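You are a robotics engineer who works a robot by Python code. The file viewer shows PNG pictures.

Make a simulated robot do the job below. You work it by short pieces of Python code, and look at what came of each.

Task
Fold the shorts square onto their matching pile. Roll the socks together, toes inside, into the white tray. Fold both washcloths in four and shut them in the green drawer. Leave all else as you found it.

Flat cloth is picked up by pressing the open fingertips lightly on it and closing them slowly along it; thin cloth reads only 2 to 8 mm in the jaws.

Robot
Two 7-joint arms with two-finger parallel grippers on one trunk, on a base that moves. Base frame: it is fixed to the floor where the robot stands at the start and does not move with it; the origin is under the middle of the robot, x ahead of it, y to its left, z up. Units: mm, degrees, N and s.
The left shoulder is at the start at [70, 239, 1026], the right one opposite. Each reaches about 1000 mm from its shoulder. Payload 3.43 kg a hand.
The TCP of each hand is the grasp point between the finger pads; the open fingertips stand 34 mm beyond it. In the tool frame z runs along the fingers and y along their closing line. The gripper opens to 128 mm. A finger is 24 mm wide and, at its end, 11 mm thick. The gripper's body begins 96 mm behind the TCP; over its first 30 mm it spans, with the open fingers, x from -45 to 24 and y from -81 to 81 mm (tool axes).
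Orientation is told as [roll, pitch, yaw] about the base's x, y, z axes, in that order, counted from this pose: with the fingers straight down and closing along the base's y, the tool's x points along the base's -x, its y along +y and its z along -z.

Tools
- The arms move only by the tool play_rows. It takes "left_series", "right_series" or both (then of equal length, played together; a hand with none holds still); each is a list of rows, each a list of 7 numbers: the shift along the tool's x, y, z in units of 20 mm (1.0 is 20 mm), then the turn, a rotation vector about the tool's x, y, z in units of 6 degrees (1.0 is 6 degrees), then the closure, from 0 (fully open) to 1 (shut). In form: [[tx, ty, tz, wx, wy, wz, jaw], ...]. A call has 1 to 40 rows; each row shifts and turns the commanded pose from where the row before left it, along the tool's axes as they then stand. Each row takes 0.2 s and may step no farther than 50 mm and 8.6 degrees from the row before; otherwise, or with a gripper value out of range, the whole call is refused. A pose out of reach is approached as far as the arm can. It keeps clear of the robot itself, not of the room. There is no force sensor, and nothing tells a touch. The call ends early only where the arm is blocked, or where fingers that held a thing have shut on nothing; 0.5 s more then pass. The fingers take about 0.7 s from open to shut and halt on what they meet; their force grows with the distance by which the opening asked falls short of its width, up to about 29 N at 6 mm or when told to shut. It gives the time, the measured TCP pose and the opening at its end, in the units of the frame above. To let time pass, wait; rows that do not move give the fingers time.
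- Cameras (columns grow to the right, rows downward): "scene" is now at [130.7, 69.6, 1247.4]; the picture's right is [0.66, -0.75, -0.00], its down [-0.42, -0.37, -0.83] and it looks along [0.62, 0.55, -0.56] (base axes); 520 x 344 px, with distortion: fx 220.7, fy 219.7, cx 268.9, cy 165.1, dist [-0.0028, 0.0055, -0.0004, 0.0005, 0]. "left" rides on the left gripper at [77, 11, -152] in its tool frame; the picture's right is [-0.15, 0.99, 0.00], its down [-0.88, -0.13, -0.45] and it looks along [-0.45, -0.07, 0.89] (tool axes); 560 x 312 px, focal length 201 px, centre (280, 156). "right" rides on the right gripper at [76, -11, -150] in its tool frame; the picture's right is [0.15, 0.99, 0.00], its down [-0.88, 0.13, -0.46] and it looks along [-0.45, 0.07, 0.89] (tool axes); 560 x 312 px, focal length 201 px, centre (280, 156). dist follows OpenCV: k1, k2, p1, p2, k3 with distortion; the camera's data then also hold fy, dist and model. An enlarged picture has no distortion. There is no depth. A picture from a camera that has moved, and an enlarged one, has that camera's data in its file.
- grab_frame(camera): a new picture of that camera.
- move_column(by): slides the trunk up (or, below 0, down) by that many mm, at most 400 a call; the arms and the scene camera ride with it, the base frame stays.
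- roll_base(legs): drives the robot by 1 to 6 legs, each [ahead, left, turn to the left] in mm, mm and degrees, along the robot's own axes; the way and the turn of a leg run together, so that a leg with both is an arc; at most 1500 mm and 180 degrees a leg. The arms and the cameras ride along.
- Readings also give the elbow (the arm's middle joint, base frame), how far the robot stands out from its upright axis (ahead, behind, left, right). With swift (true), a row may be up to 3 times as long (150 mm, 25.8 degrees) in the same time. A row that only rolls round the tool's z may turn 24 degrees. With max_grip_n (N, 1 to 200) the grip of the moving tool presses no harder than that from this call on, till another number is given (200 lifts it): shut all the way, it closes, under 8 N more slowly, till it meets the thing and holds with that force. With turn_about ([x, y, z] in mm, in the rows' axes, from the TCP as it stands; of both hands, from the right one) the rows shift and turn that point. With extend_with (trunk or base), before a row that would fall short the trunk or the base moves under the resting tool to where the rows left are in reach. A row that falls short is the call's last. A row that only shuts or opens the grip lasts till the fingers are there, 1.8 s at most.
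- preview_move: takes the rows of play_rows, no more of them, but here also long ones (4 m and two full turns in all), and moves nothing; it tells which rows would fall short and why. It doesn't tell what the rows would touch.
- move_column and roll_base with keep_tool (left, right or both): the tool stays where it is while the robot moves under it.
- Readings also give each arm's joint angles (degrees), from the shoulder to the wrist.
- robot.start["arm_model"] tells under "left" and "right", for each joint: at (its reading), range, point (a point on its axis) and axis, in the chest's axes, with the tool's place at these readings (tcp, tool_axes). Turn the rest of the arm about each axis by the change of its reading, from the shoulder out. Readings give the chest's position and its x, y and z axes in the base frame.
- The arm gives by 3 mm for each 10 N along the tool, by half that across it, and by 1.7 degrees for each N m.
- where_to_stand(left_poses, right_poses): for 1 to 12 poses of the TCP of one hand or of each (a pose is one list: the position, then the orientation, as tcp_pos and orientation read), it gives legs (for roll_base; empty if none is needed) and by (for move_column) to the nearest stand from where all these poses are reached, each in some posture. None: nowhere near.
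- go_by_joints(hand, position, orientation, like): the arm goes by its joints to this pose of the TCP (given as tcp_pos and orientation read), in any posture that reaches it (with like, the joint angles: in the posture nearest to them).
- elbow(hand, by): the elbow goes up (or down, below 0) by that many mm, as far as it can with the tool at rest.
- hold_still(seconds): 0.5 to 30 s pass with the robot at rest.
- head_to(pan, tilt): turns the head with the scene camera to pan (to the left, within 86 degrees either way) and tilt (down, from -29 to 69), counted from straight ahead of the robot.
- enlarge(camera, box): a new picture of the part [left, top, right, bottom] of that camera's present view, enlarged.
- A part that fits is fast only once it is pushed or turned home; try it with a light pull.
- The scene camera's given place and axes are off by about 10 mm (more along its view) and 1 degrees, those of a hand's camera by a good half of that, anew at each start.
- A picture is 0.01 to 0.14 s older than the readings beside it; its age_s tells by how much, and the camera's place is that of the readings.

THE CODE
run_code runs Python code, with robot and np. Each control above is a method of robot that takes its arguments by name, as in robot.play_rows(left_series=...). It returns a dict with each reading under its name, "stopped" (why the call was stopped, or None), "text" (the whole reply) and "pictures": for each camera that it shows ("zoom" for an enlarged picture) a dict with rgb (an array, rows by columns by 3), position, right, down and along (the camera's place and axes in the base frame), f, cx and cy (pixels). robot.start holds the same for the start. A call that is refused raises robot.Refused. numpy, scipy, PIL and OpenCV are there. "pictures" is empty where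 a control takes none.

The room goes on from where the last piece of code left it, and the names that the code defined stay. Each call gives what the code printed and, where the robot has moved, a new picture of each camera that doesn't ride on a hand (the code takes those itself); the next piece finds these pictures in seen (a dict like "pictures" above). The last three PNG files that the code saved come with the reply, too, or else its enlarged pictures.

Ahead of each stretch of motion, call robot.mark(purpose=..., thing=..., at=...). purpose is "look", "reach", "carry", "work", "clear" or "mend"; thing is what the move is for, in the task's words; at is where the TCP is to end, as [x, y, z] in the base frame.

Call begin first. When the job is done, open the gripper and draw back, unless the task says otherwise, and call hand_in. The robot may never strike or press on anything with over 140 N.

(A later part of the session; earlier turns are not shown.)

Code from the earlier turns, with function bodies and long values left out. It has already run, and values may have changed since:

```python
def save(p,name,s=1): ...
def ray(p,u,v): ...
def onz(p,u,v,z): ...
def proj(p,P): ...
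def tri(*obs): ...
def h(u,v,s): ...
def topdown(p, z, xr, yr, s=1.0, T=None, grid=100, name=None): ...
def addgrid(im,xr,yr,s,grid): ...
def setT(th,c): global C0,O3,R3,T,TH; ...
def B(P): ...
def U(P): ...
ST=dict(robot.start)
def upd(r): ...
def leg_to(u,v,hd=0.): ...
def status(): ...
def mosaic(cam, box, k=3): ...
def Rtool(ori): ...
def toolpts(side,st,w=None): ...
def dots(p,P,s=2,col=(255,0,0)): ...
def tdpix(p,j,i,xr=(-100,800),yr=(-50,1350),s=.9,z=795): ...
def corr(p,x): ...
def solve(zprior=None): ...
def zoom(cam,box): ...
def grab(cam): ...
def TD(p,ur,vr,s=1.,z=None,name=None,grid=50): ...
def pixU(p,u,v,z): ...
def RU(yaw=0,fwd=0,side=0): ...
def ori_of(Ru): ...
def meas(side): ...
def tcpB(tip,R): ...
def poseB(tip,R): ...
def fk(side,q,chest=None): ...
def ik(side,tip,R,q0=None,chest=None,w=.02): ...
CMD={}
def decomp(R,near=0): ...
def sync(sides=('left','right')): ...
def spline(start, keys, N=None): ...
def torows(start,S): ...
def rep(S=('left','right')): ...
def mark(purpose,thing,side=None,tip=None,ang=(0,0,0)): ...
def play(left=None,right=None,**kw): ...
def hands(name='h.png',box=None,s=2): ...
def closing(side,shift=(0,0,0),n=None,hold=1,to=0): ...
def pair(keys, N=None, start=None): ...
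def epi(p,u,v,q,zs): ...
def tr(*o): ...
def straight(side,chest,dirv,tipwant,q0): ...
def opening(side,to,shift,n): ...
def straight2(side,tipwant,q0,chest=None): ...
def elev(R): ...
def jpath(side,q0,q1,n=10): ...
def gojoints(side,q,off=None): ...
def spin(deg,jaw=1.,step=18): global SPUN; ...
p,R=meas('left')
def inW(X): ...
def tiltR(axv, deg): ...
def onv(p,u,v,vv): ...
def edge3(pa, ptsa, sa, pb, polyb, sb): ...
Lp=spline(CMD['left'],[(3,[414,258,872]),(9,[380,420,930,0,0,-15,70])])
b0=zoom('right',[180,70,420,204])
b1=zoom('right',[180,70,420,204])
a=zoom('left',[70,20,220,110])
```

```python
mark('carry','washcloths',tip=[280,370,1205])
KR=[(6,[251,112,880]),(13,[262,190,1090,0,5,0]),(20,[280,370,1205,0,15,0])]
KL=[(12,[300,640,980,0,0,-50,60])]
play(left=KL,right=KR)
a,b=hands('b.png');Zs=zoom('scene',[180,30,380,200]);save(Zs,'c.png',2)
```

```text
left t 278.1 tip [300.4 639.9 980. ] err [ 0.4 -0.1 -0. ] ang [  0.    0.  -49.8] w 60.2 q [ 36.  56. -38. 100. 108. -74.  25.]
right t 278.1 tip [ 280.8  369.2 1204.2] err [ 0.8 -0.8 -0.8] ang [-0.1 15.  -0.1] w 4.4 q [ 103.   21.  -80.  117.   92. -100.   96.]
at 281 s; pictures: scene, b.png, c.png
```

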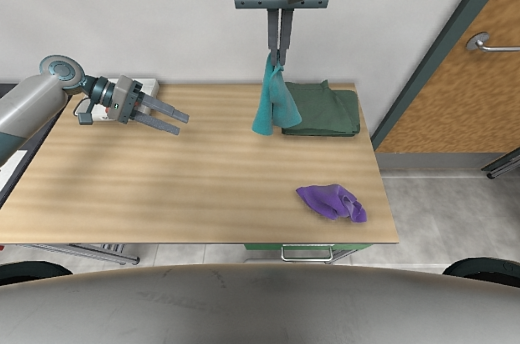

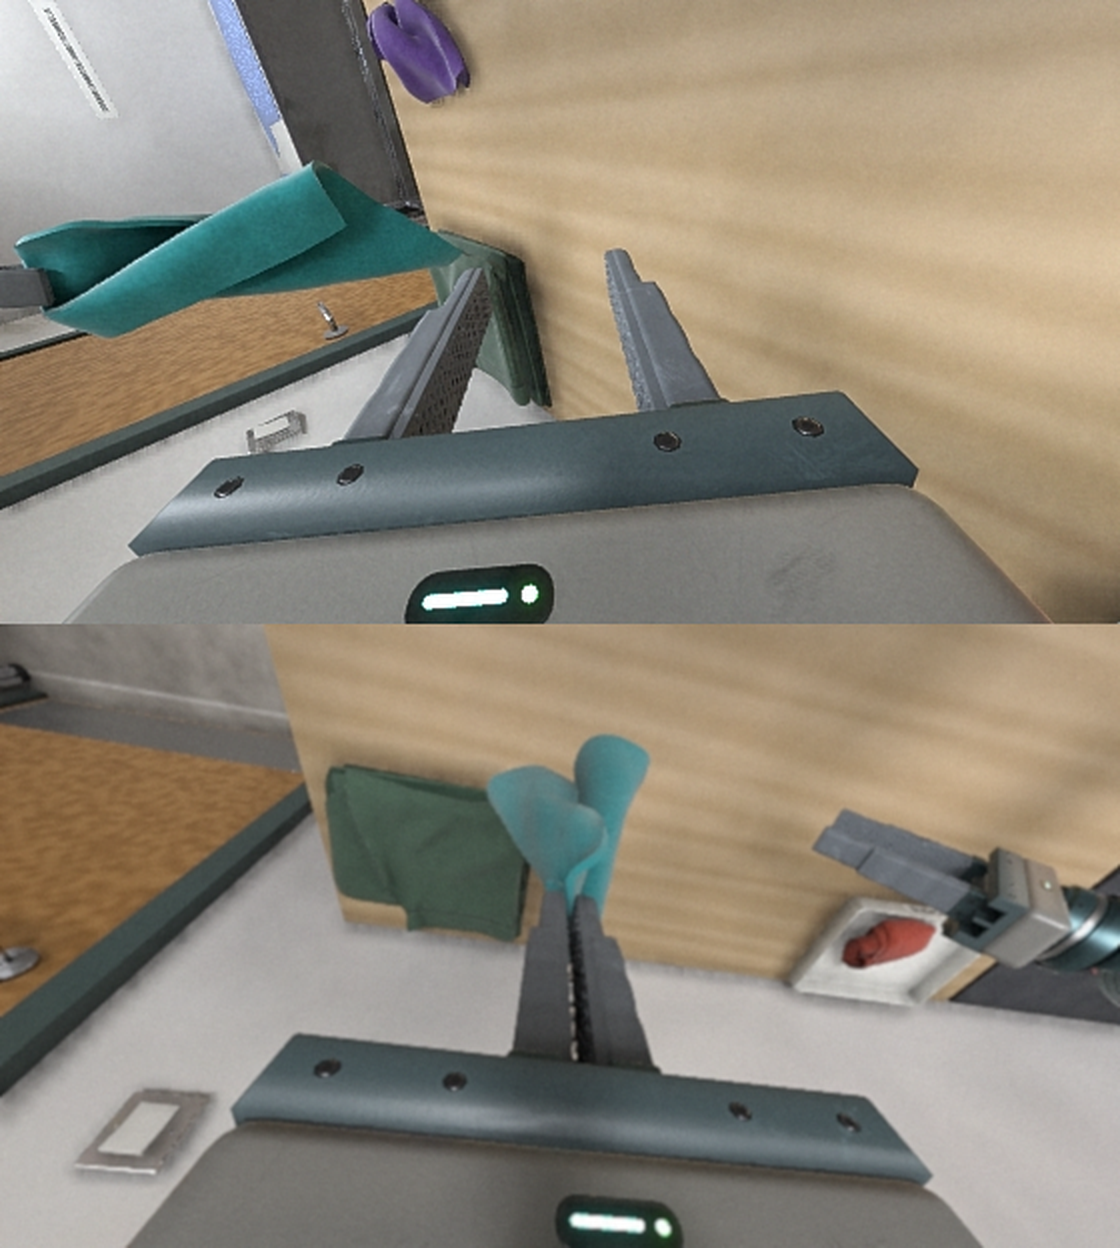

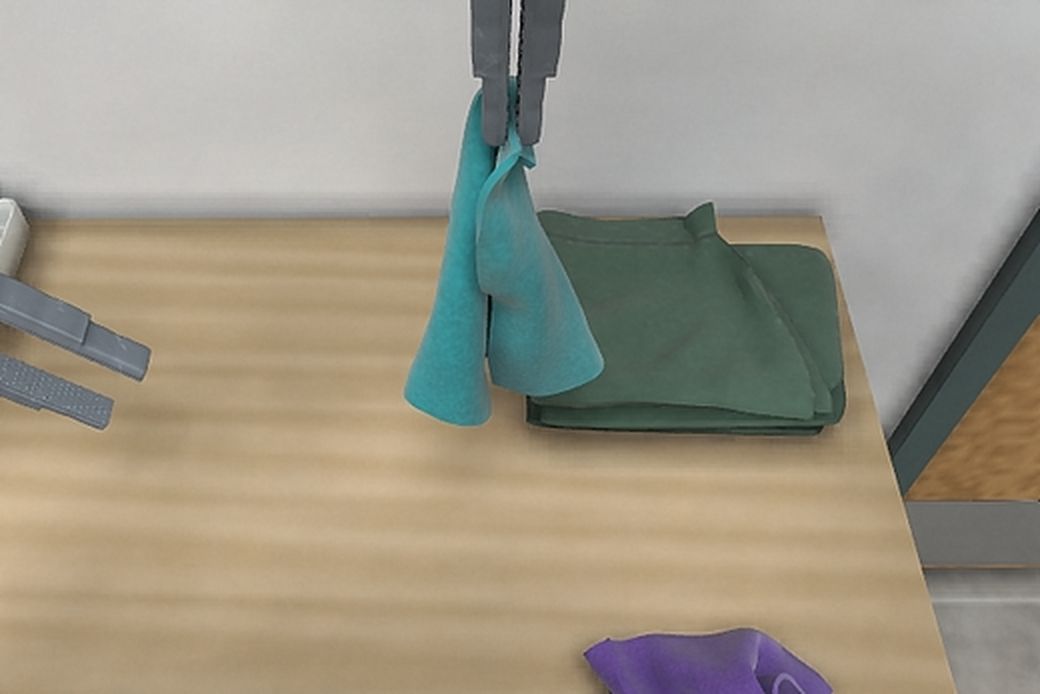

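```python
Zl=zoom('left',[0,50,250,190]);Zr=zoom('right',[230,40,350,160]);Zs=zoom('scene',[235,70,325,145])
save(Zl,'a.png',2);save(Zr,'b.png',2);save(Zs,'c.png',2)
```

```text
at 282 s; pictures: a.png, b.png, c.png
```

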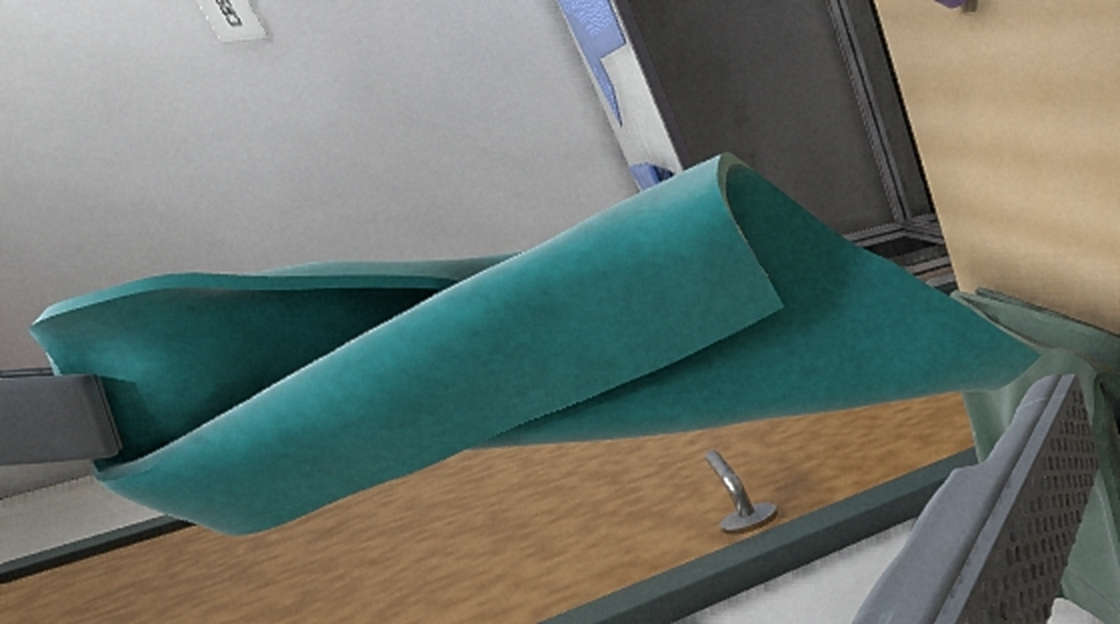

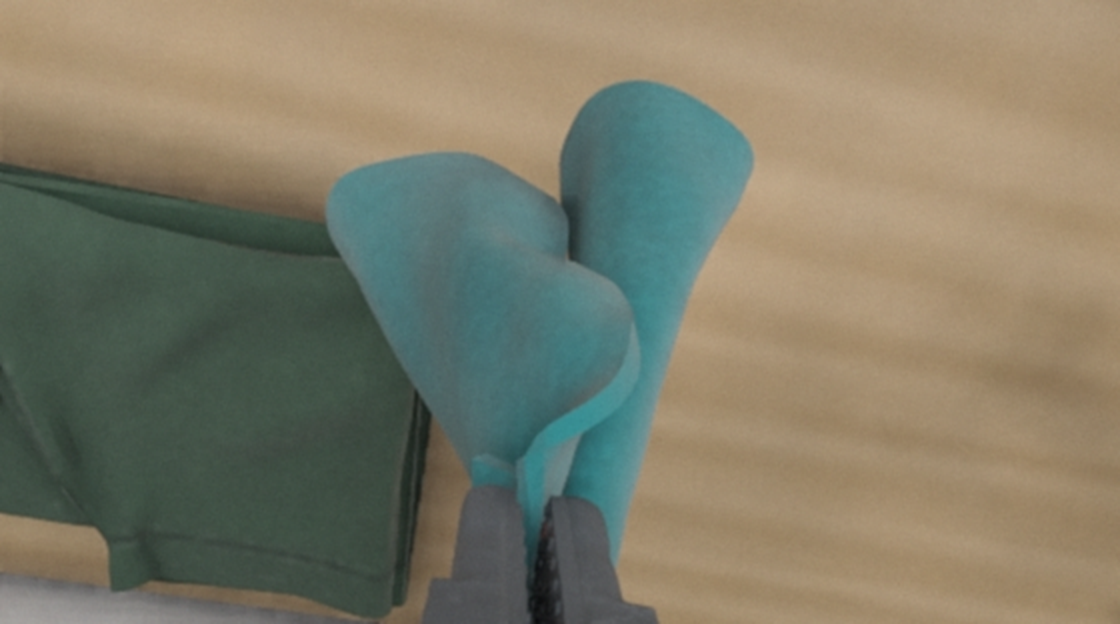

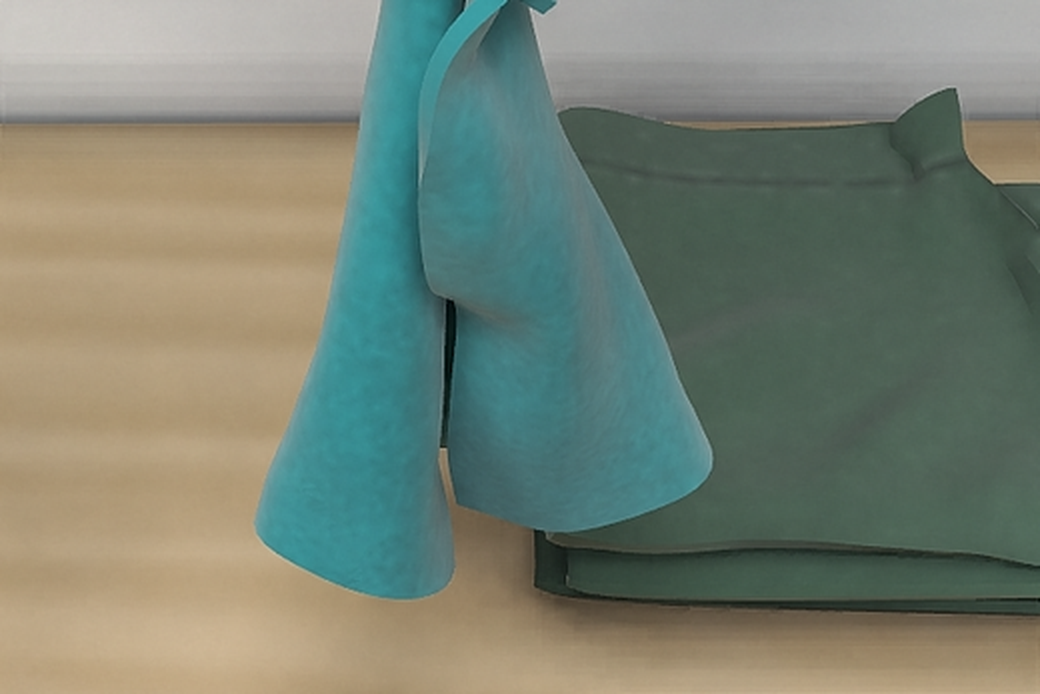

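```python
g=meas('right')[0]
o,d=ray(Zl,*h(782,307,2));o=U(o);d=d@R3
for t in range(330,460,20): P=o+d*t;print(t,P,round(np.linalg.norm(P-g)))
print(tr((Zs,256,525,2),(Zr,752,155,2),(Zl,735,220,2)),tr((Zs,410,599,2),(Zr,630,82,2),(Zl,722,158,2)))
KR=[(14,[290,370,1205,90,0,15])]
KL=[(14,[250,560,975,-90,0,-80,56])]
play(left=KL,right=KR,preview=True);
```

```text
330 [ 283.3  481.4 1031.2] 206
350 [ 287.   462.1 1027.7] 200
370 [ 290.6  442.7 1024.2] 195
390 [ 294.3  423.4 1020.7] 192
410 [ 297.9  404.  1017.2] 191
430 [ 301.6  384.7 1013.7] 192
450 [ 305.3  365.3 1010.2] 196
(array([ 256.7,  434.5, 1026.2]), [0.9, 3.6, 2.8]) (array([ 240.6,  391.1, 1015.1]), [1.3, 1.0, 0.6])
{'left': (np.float64(8.0), np.float64(8.4)), 'right': (np.float64(1.8), np.float64(8.0))} every row is in reach
at 282 s; pictures: scene
```

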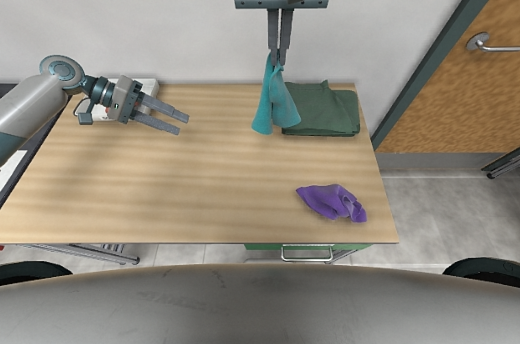

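```python
mark('reach','washcloths',tip=[224,360,1035],ang=(-90,0,-80))
KL=[(16,[226,475,1035,-90,0,-80,56])];KR=[(14,[290,370,1205,90,0,15])]
play(left=KL,right=KR)
Zl=zoom('left',[160,60,400,230]);Zs=zoom('scene',[200,60,340,180]);b=grab('right')
save(Zl,'a.png',2);save(b,'b.png',2);save(Zs,'c.png',2)
```

```text
left t 286.5 tip [ 226.   473.9 1035. ] err [ 0.  -1.1 -0. ] ang [-90.    0.2 -80.1] w 57.1 q [ 15.  39. -21. 114. 112. -63. -63.]
right t 286.5 tip [ 290.2  368.5 1204.7] err [ 0.2 -1.5 -0.3] ang [90.1  0.2 14.8] w 4.2 q [ 92.  27. -69. 108. 101. -96.  -6.]
at 289 s; pictures: scene, a.png, b.png, c.png
```

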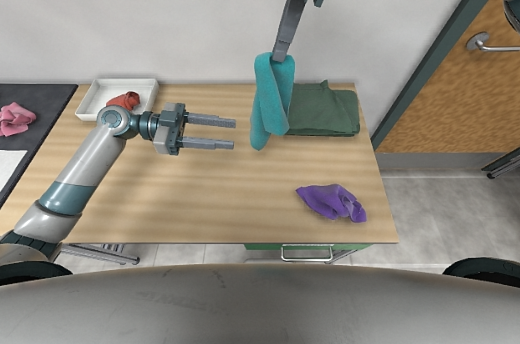

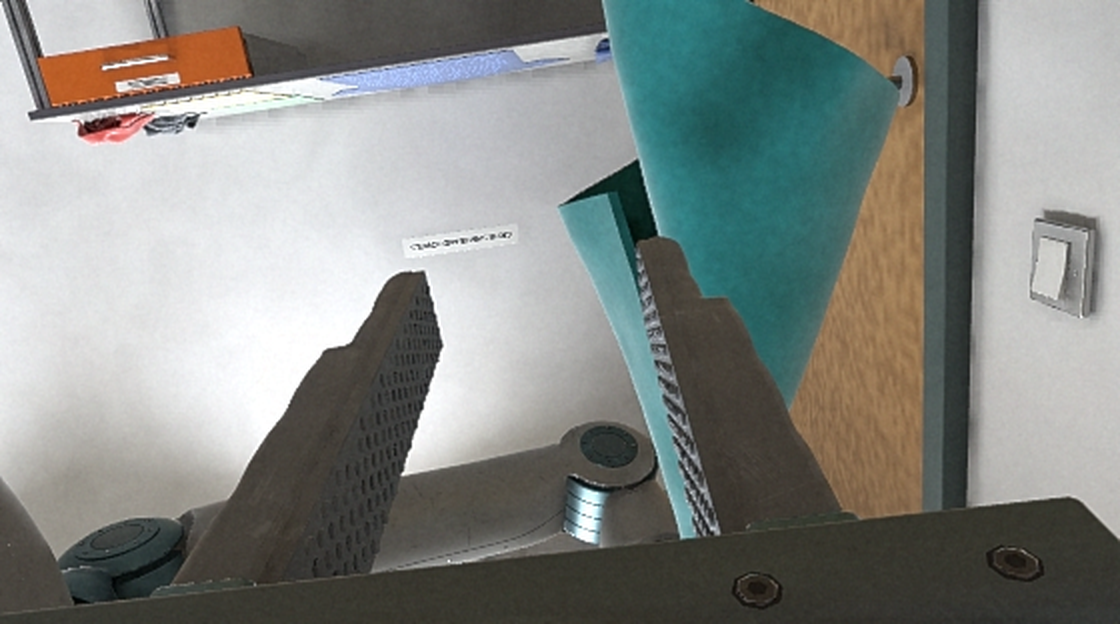

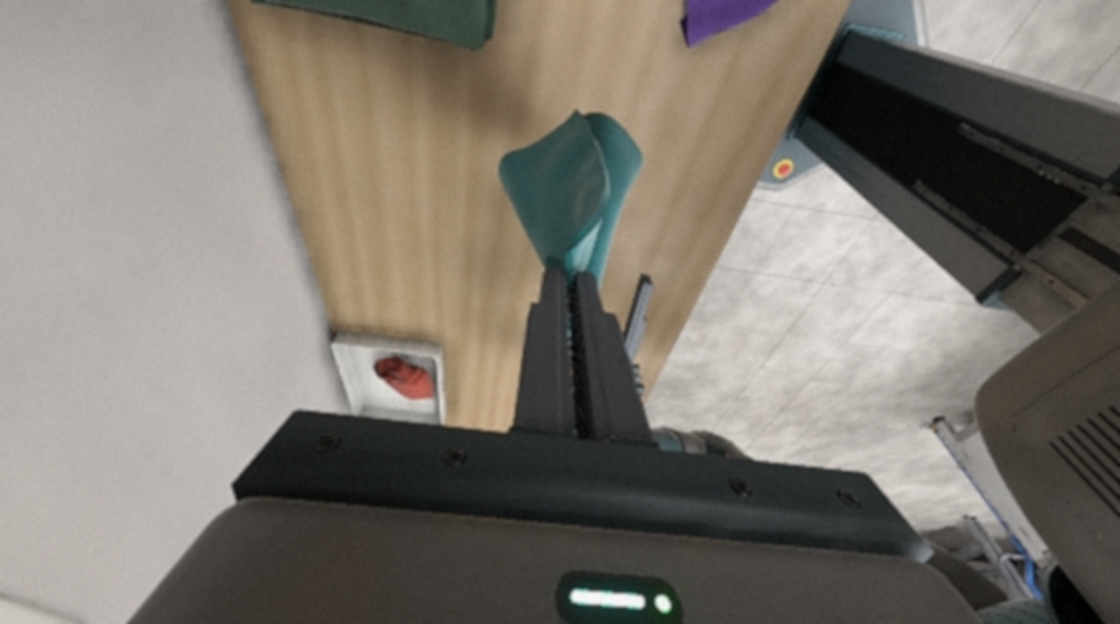

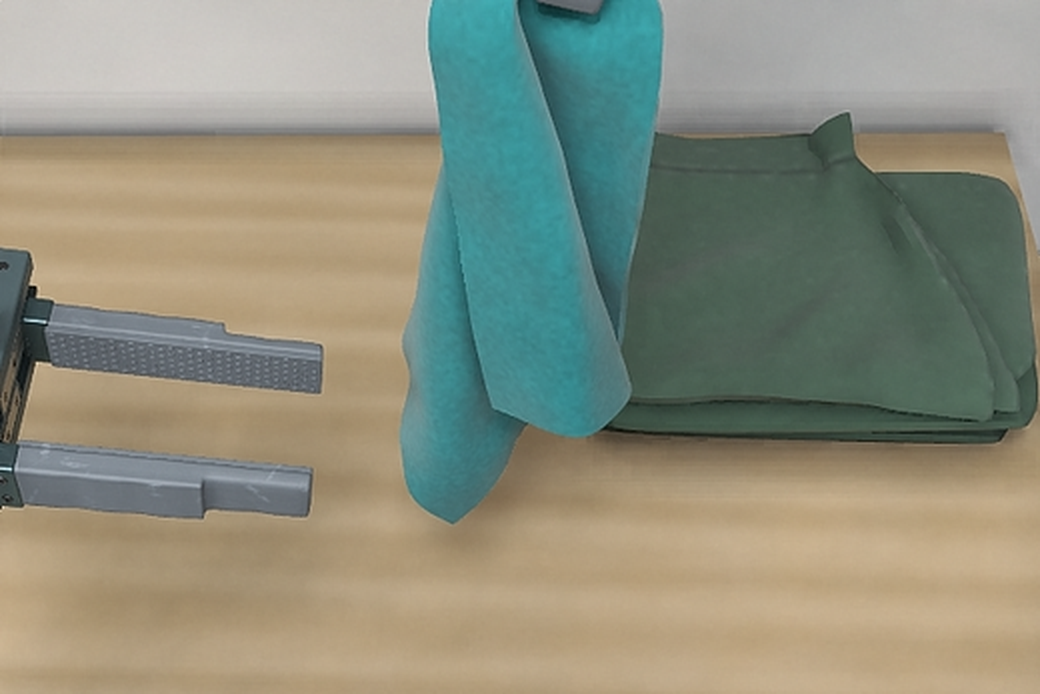

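```python
print('corner',tr((Zs,493,408,2),(Zl,614,193,2)))
print('bottom',tr((Zs,570,436,2),(Zl,560,206,2)))
def onplane(p,u,v,axis,val):
    o,d=ray(p,u,v);o=U(o);d=d@R3;return o+d*(val-o[axis])/d[axis]
for vv in(400,420,440): print(vv,[onplane(Zl,*h(*q,2),1,vv) for q in[(604,0),(625,120),(640,170),(655,235)]])
Zl2=zoom('left',[200,0,420,130]);save(Zl2,'a.png',2)
```

```text
corner (array([ 253.3,  397.1, 1016.3]), [0.5, 0.5])
bottom (array([ 231.8,  361.7, 1022. ]), [0.1, 0.1])
400 [array([258. , 400. , 951.3]), array([260.6, 400. , 991.4]), array([ 264. ,  400. , 1009.5]), array([ 267. ,  400. , 1033.8])]
420 [array([257. , 420. , 954.2]), array([259.4, 420. , 991.4]), array([ 262.6,  420. , 1008.2]), array([ 265.3,  420. , 1030.8])]
440 [array([256.1, 440. , 957.1]), array([258.3, 440. , 991.4]), array([ 261.2,  440. , 1006.9]), array([ 263.7,  440. , 1027.7])]
at 289 s; pictures: a.png
```

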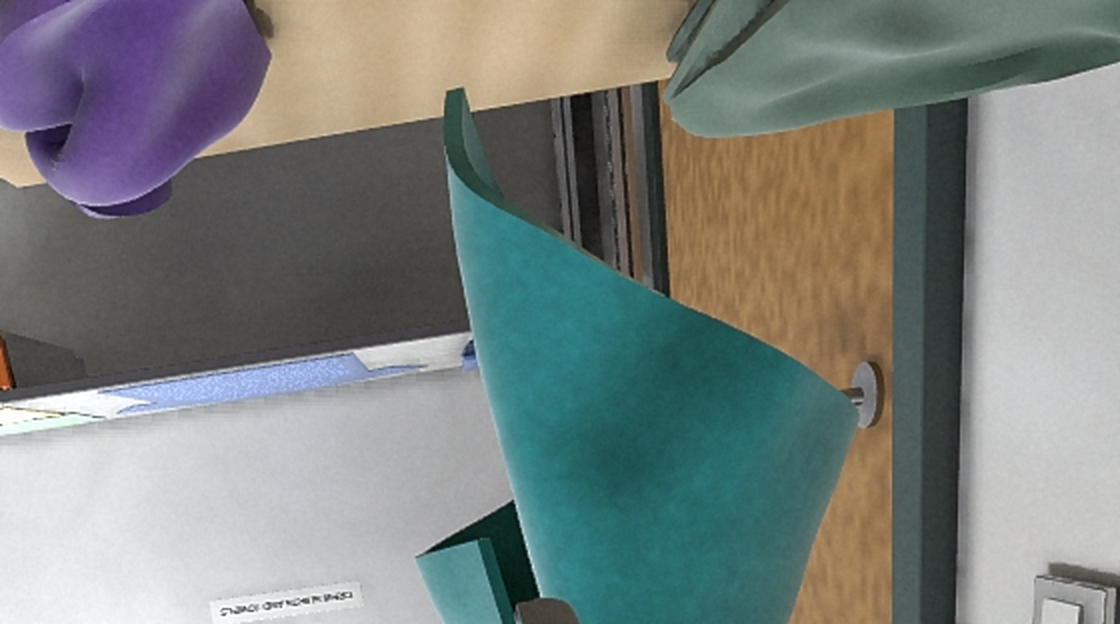

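```python
play(left=[(7,[238.5,424,1030,-80,0,-84,36])])
Zl=zoom('left',[230,70,350,170]);Zs=zoom('scene',[225,100,305,160])
save(Zl,'a.png',2);save(Zs,'c.png',2)
```

```text
left t 290.7 tip [ 238.5  423.2 1029.9] err [ 0.  -0.8 -0.1] ang [-80.   -0.  -83.9] w 37.2 q [ 17.  34. -26. 112. 110. -60. -54.]
at 291 s; pictures: scene, a.png, c.png
```

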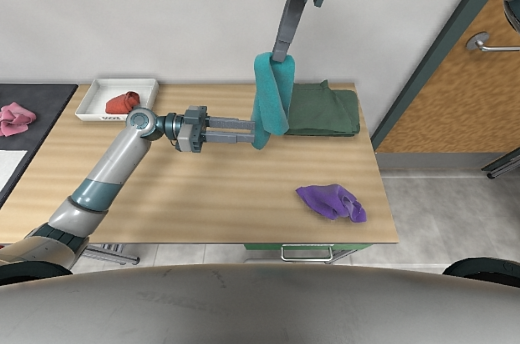

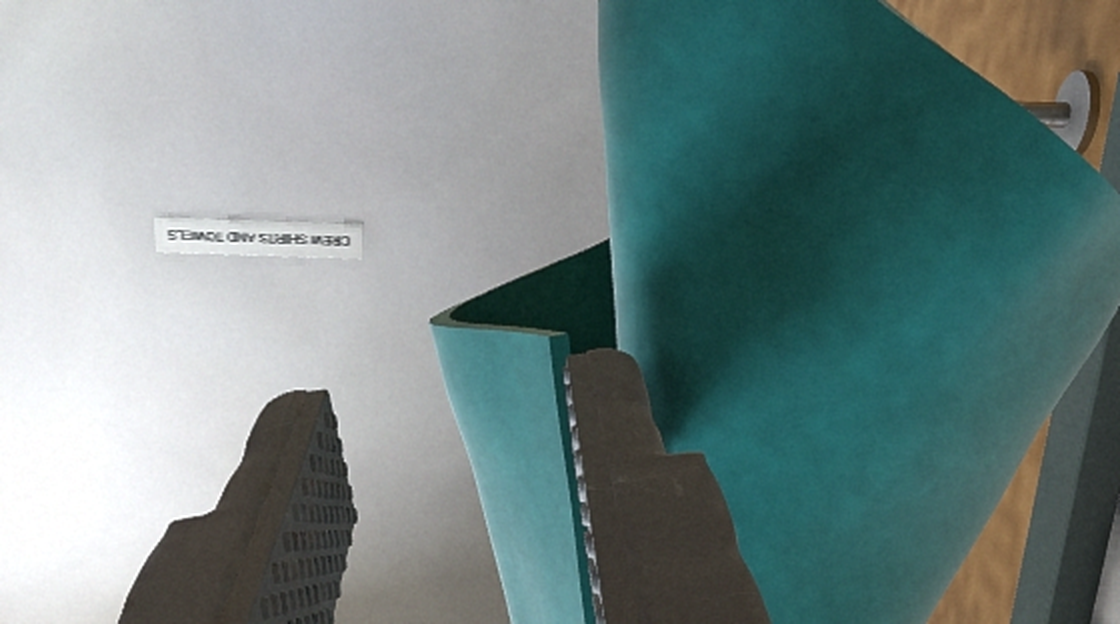

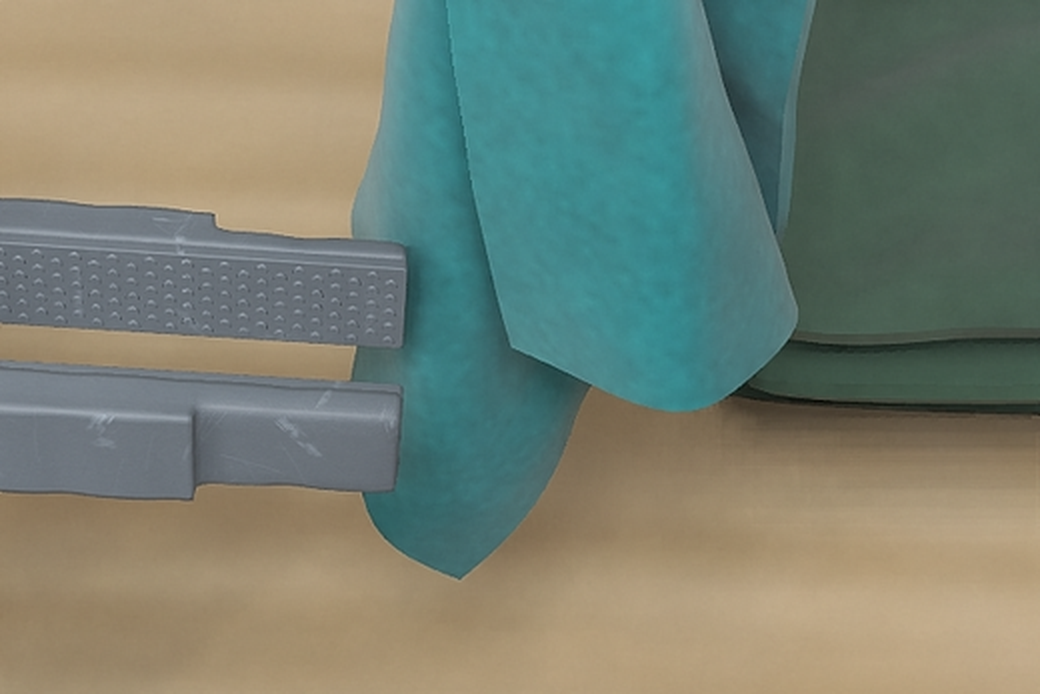

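```python
play(left=[(5,[245,405,1028,-80,0,-84,38])])
Zl=zoom('left',[230,70,350,170]);Zs=zoom('scene',[225,100,305,160])
save(Zl,'a.png',2);save(Zs,'c.png',2)
```

```text
left t 292.0 tip [ 245.4  404.3 1028. ] err [ 0.4 -0.7 -0. ] ang [-79.9  -0.  -83.8] w 37.2 q [ 18.  32. -28. 110. 108. -60. -53.]
at 293 s; pictures: scene, a.png, c.png
```

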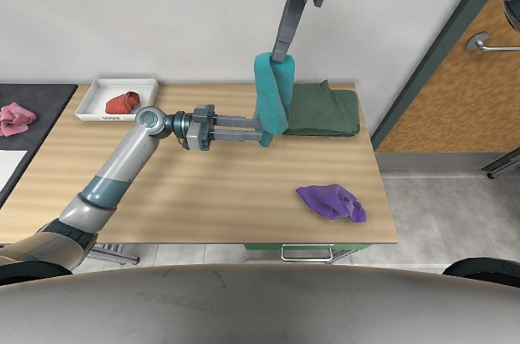

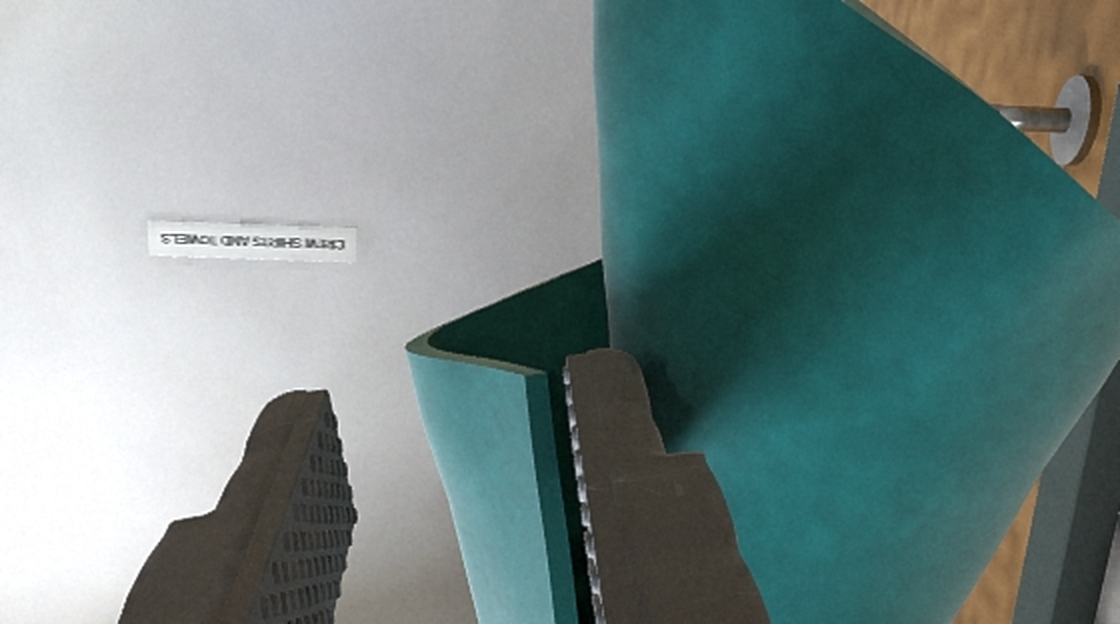

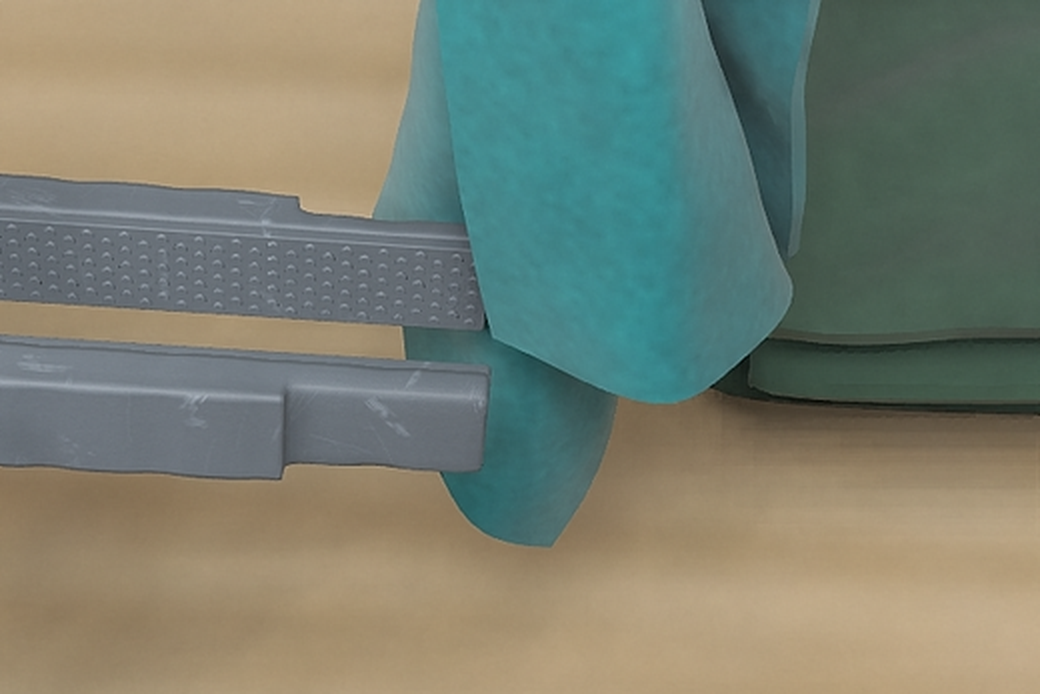

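```python
play(left=[(6,[243,374,1029,-80,0,-84,38])],quiet=True)
Zl0=zoom('left',[210,70,370,170])
play(left=closing('left',(2,0,0),n=3))
Zl=zoom('left',[210,70,370,170]);Zs=zoom('scene',[225,100,305,160])
save(np.vstack([Zl0['rgb'],Zl['rgb']]),'a.png',2);save(Zs,'c.png',2)
```

```text
left t 300.4 tip [ 245.2  373.  1029.4] err [ 0.2 -1.   0.4] ang [-79.9  -0.  -83.9] w 4.1 q [ 20.  29. -30. 111. 105. -58. -51.]
at 300 s; pictures: scene, a.png, c.png
```

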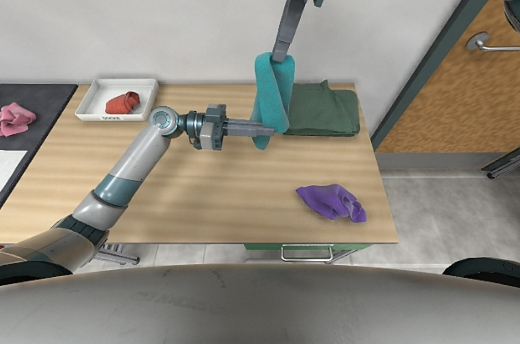

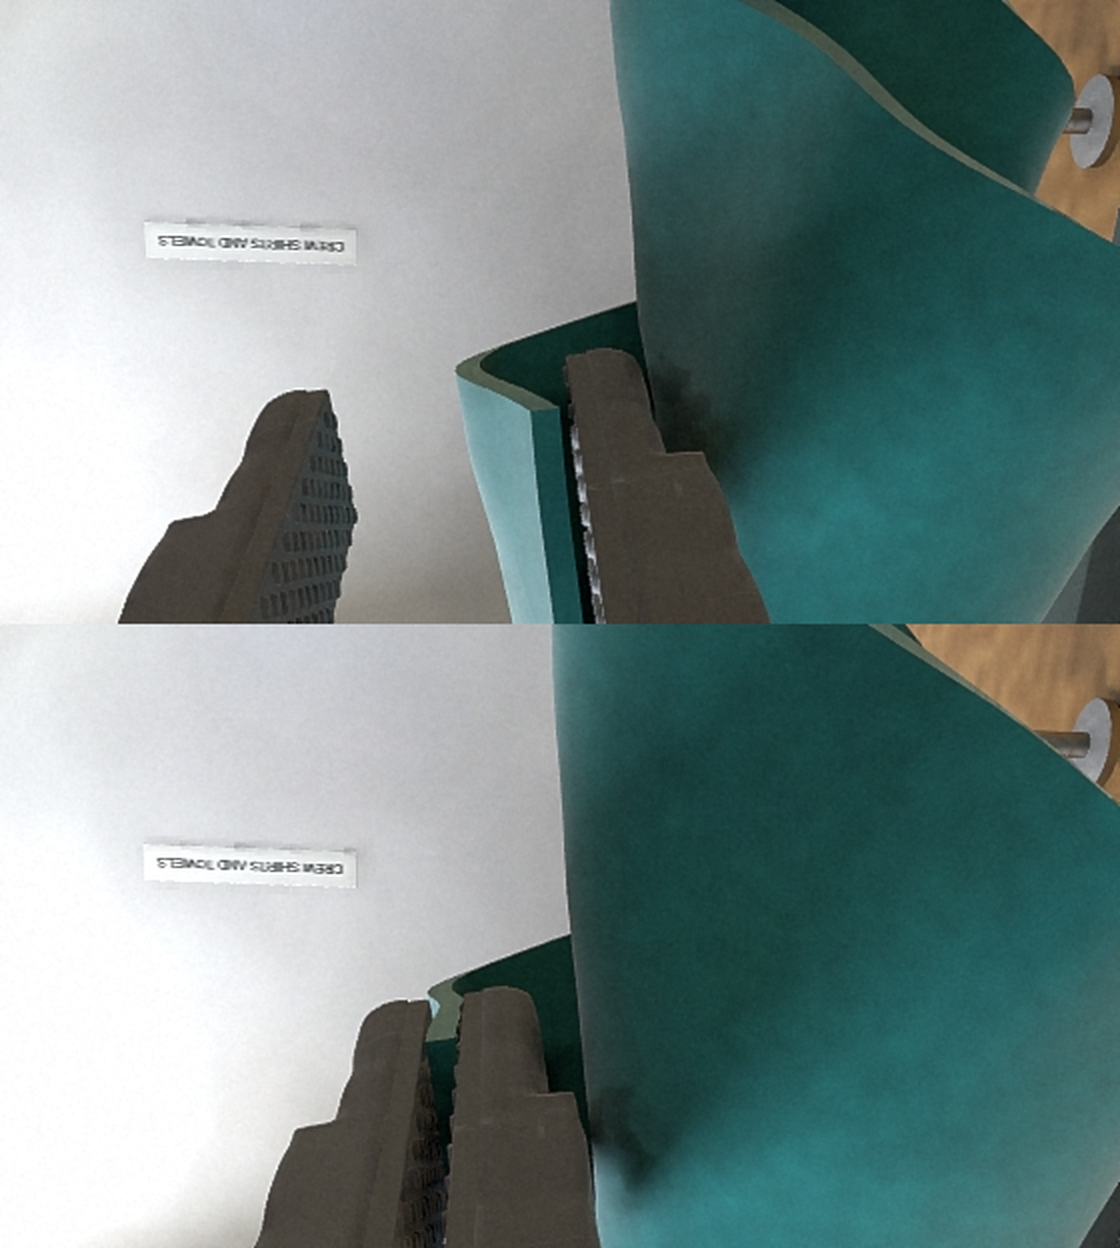

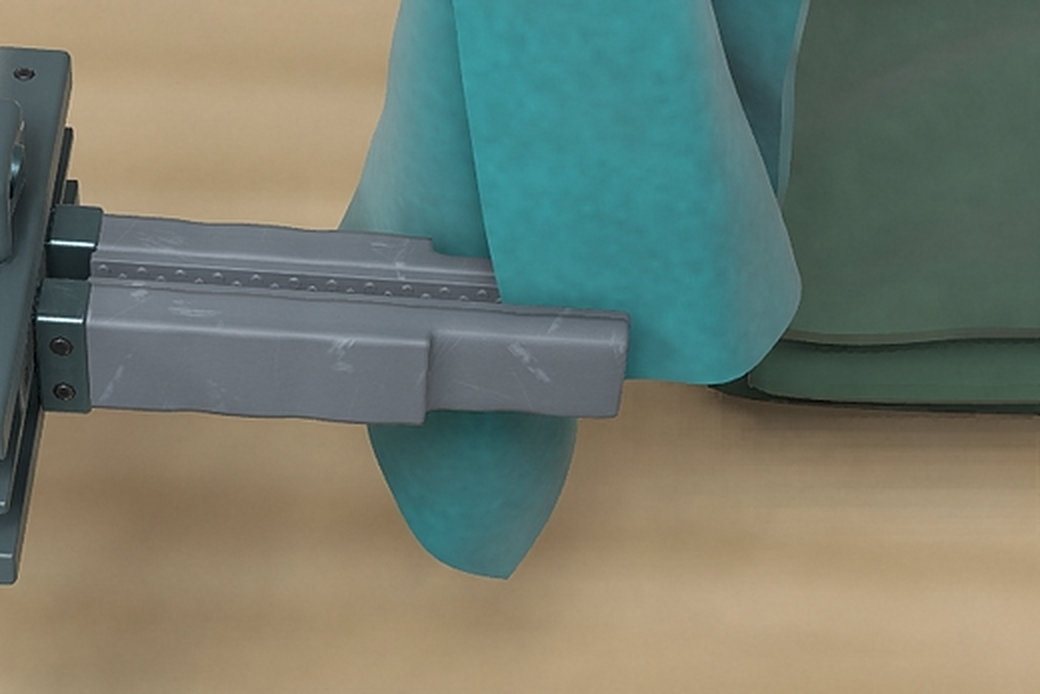

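```python
def blend(n): t=np.arange(1,n+1)/n;return t*t*(3-2*t)
mark('work','washcloths',tip=[290,690,1090],ang=(-90,0,-5))
l0,r0=CMD['left'].copy(),CMD['right'].copy()
s=blend(20)[:,None]
r1=np.array([290,480,1090,90,0,28,0.]);Rr=r0+(r1-r0)*s
rel0=l0[:3]-r0[:3];rel1=np.array([0,186,0.])
om=np.arccos(rel0@rel1/np.linalg.norm(rel0)/np.linalg.norm(rel1))
rel=(np.sin((1-s)*om)*rel0+np.sin(s*om)*rel1)/np.sin(om)
Ll=l0+(np.array([0,0,0,-90,0,-5,0])-l0)*s;Ll[:,:3]=Rr[:,:3]+rel
play(left=Ll,right=Rr,preview=True)
play(left=Ll,right=Rr)
Zs=zoom('scene',[130,70,290,177]);save(Zs,'c.png',2);a,b=hands('a.png')
```

```text
{'left': (np.float64(24.1), np.float64(6.0)), 'right': (np.float64(11.7), np.float64(1.0))} every row is in reach
left t 304.9 tip [ 290.4  666.3 1089.9] err [ 0.4  0.3 -0.1] ang [-89.9   0.   -4.9] w 4.1 q [  74.   51.  -61.  116.   90. -105.  -28.]
right t 304.9 tip [ 290.1  479.  1089.4] err [ 0.1 -1.  -0.6] ang [89.9 -0.1 27.8] w 4.2 q [ 78.  21. -73. 109.  86. -78.  -4.]
at 306 s; pictures: scene, c.png, a.png
```

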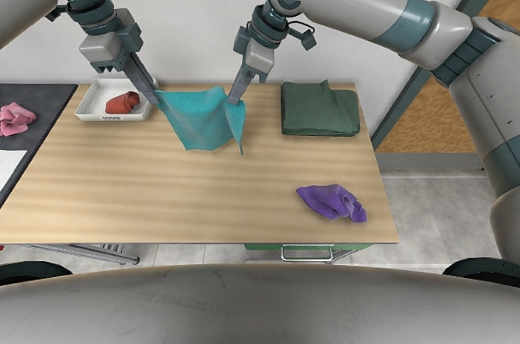

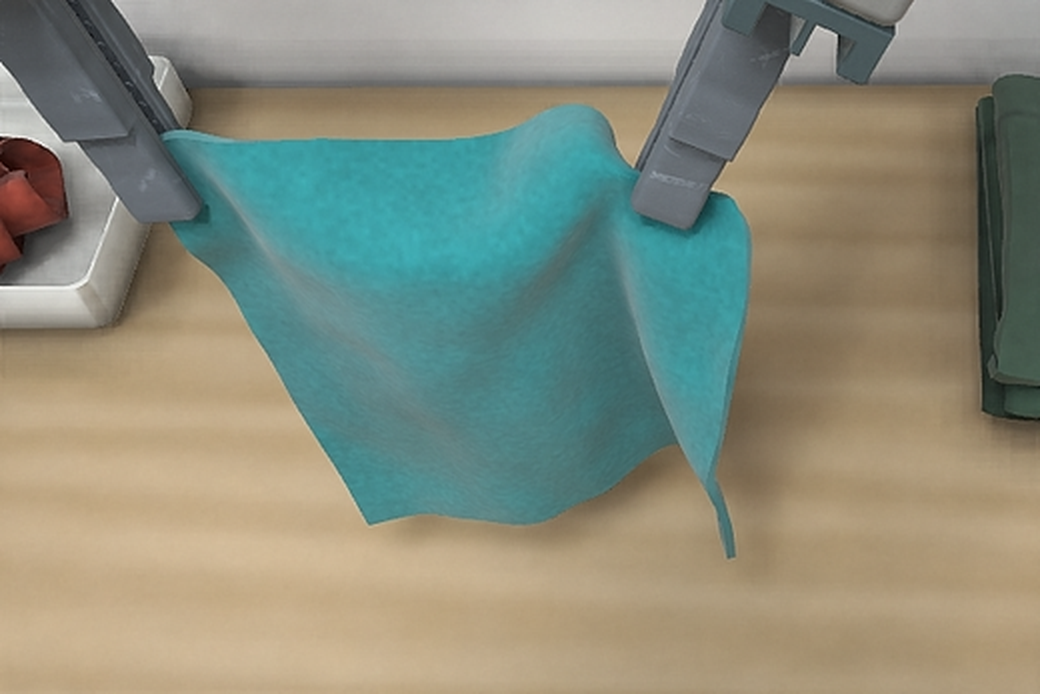

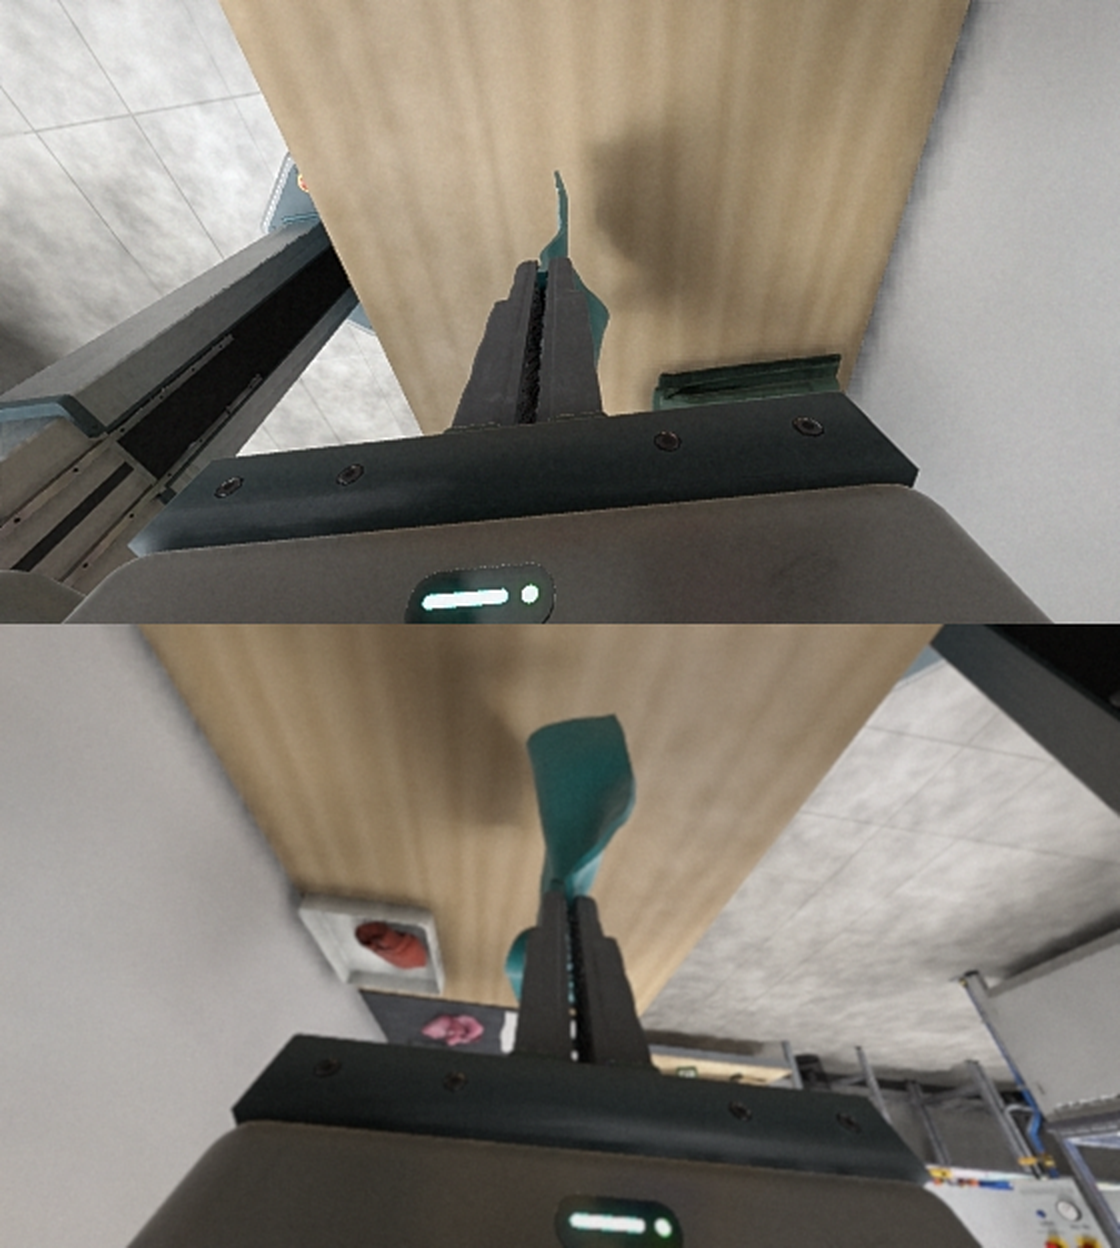

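```python
play(left=[(5,[290,678,1092,-90,0,-5])],right=[(5,[290,478,1090,90,0,40])])
Zs=zoom('scene',[130,70,290,177]);save(Zs,'c.png',2)
Zl=zoom('left',[200,60,380,200]);Zr=zoom('right',[200,10,380,200]);save(np.vstack([Zl['rgb'],Zr['rgb']]),'a.png',2)
```

```text
left t 307.6 tip [ 290.   677.9 1092. ] err [ 0.  -0.1  0. ] ang [-89.9   0.   -5. ] w 4.1 q [  77.   54.  -65.  115.   92. -102.  -30.]
right t 307.6 tip [ 290.6  476.9 1088.9] err [ 0.6 -1.1 -1.1] ang [90.  -0.1 39.9] w 4.2 q [ 71.  27. -68. 112.  85. -68.  -9.]
at 308 s; pictures: scene, c.png, a.png
```

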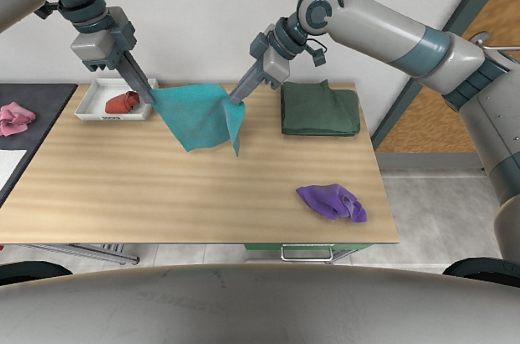

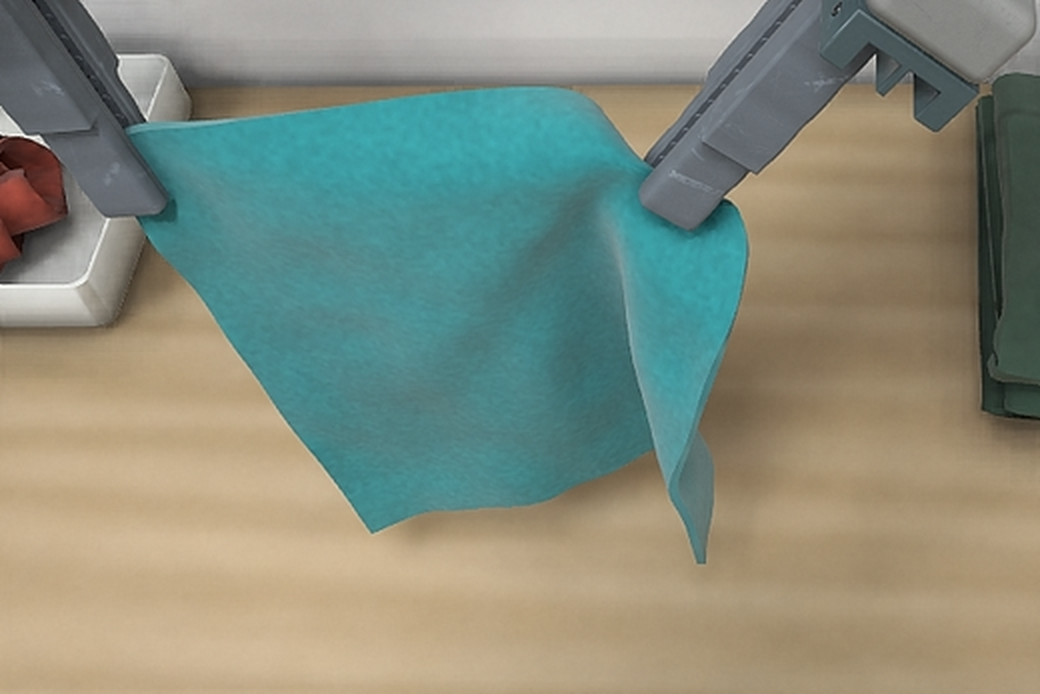

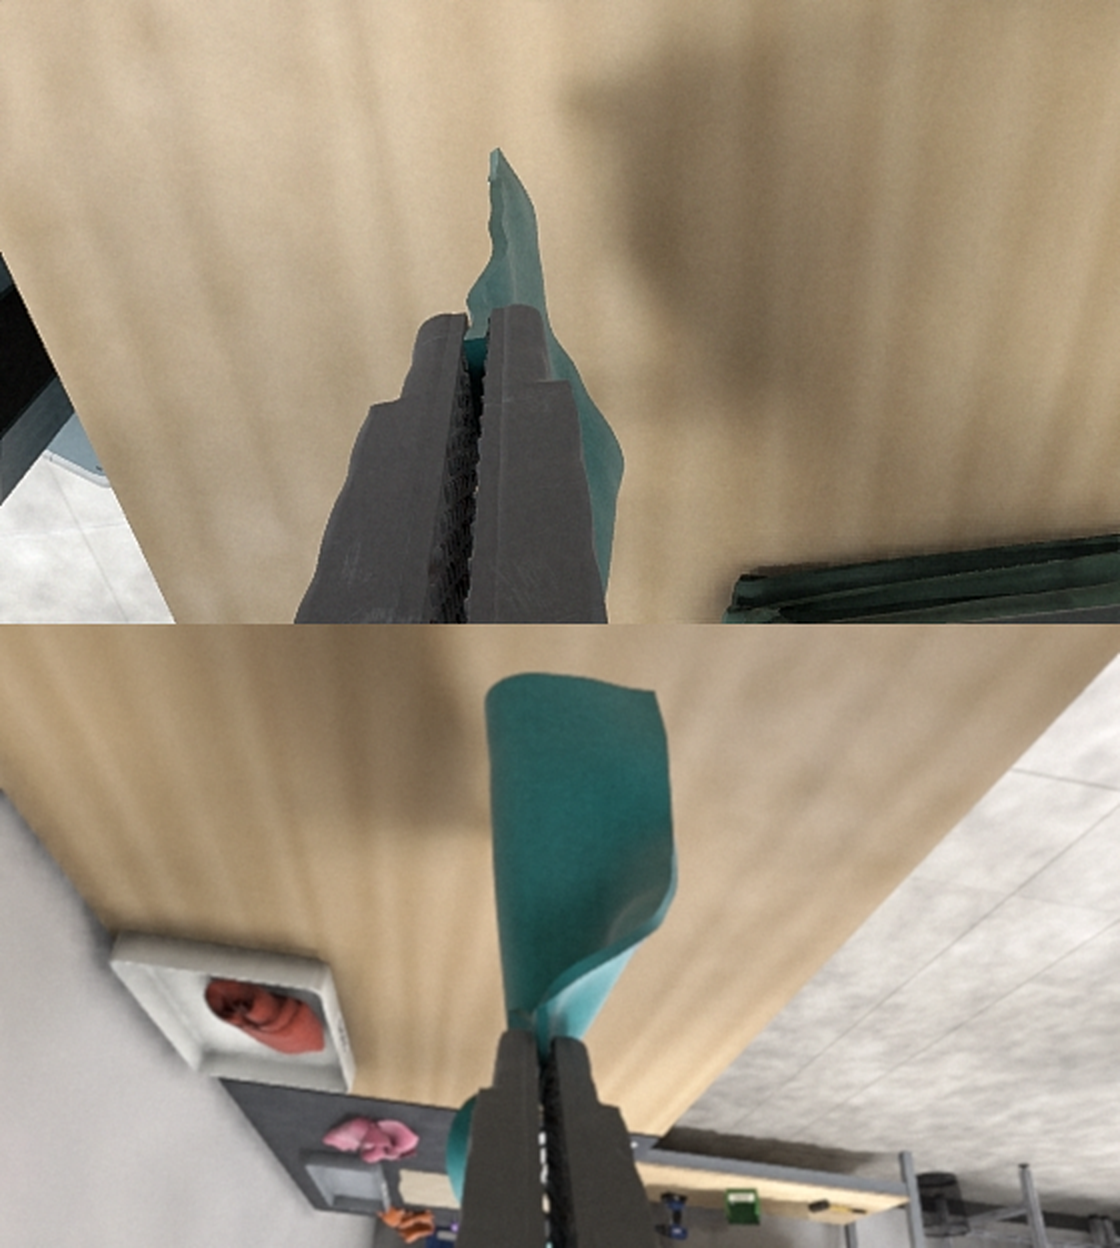

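```python
status()
p=grab('scene'); save(p,'a_scene',2)
hands('a_hands')
import inspect
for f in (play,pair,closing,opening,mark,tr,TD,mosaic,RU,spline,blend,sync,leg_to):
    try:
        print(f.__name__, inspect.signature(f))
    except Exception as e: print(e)
print(CMD)
```

```text
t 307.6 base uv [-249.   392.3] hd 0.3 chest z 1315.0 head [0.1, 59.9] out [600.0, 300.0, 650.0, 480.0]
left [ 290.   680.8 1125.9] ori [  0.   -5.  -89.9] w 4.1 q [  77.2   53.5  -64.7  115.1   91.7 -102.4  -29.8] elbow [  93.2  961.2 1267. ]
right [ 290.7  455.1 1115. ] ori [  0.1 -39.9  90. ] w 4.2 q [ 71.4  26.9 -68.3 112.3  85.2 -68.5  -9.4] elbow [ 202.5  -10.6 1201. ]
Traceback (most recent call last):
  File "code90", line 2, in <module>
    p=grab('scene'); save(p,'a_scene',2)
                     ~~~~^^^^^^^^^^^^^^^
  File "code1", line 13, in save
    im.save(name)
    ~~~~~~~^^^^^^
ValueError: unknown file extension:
at 308 s; pictures: none, as the robot has not moved
```

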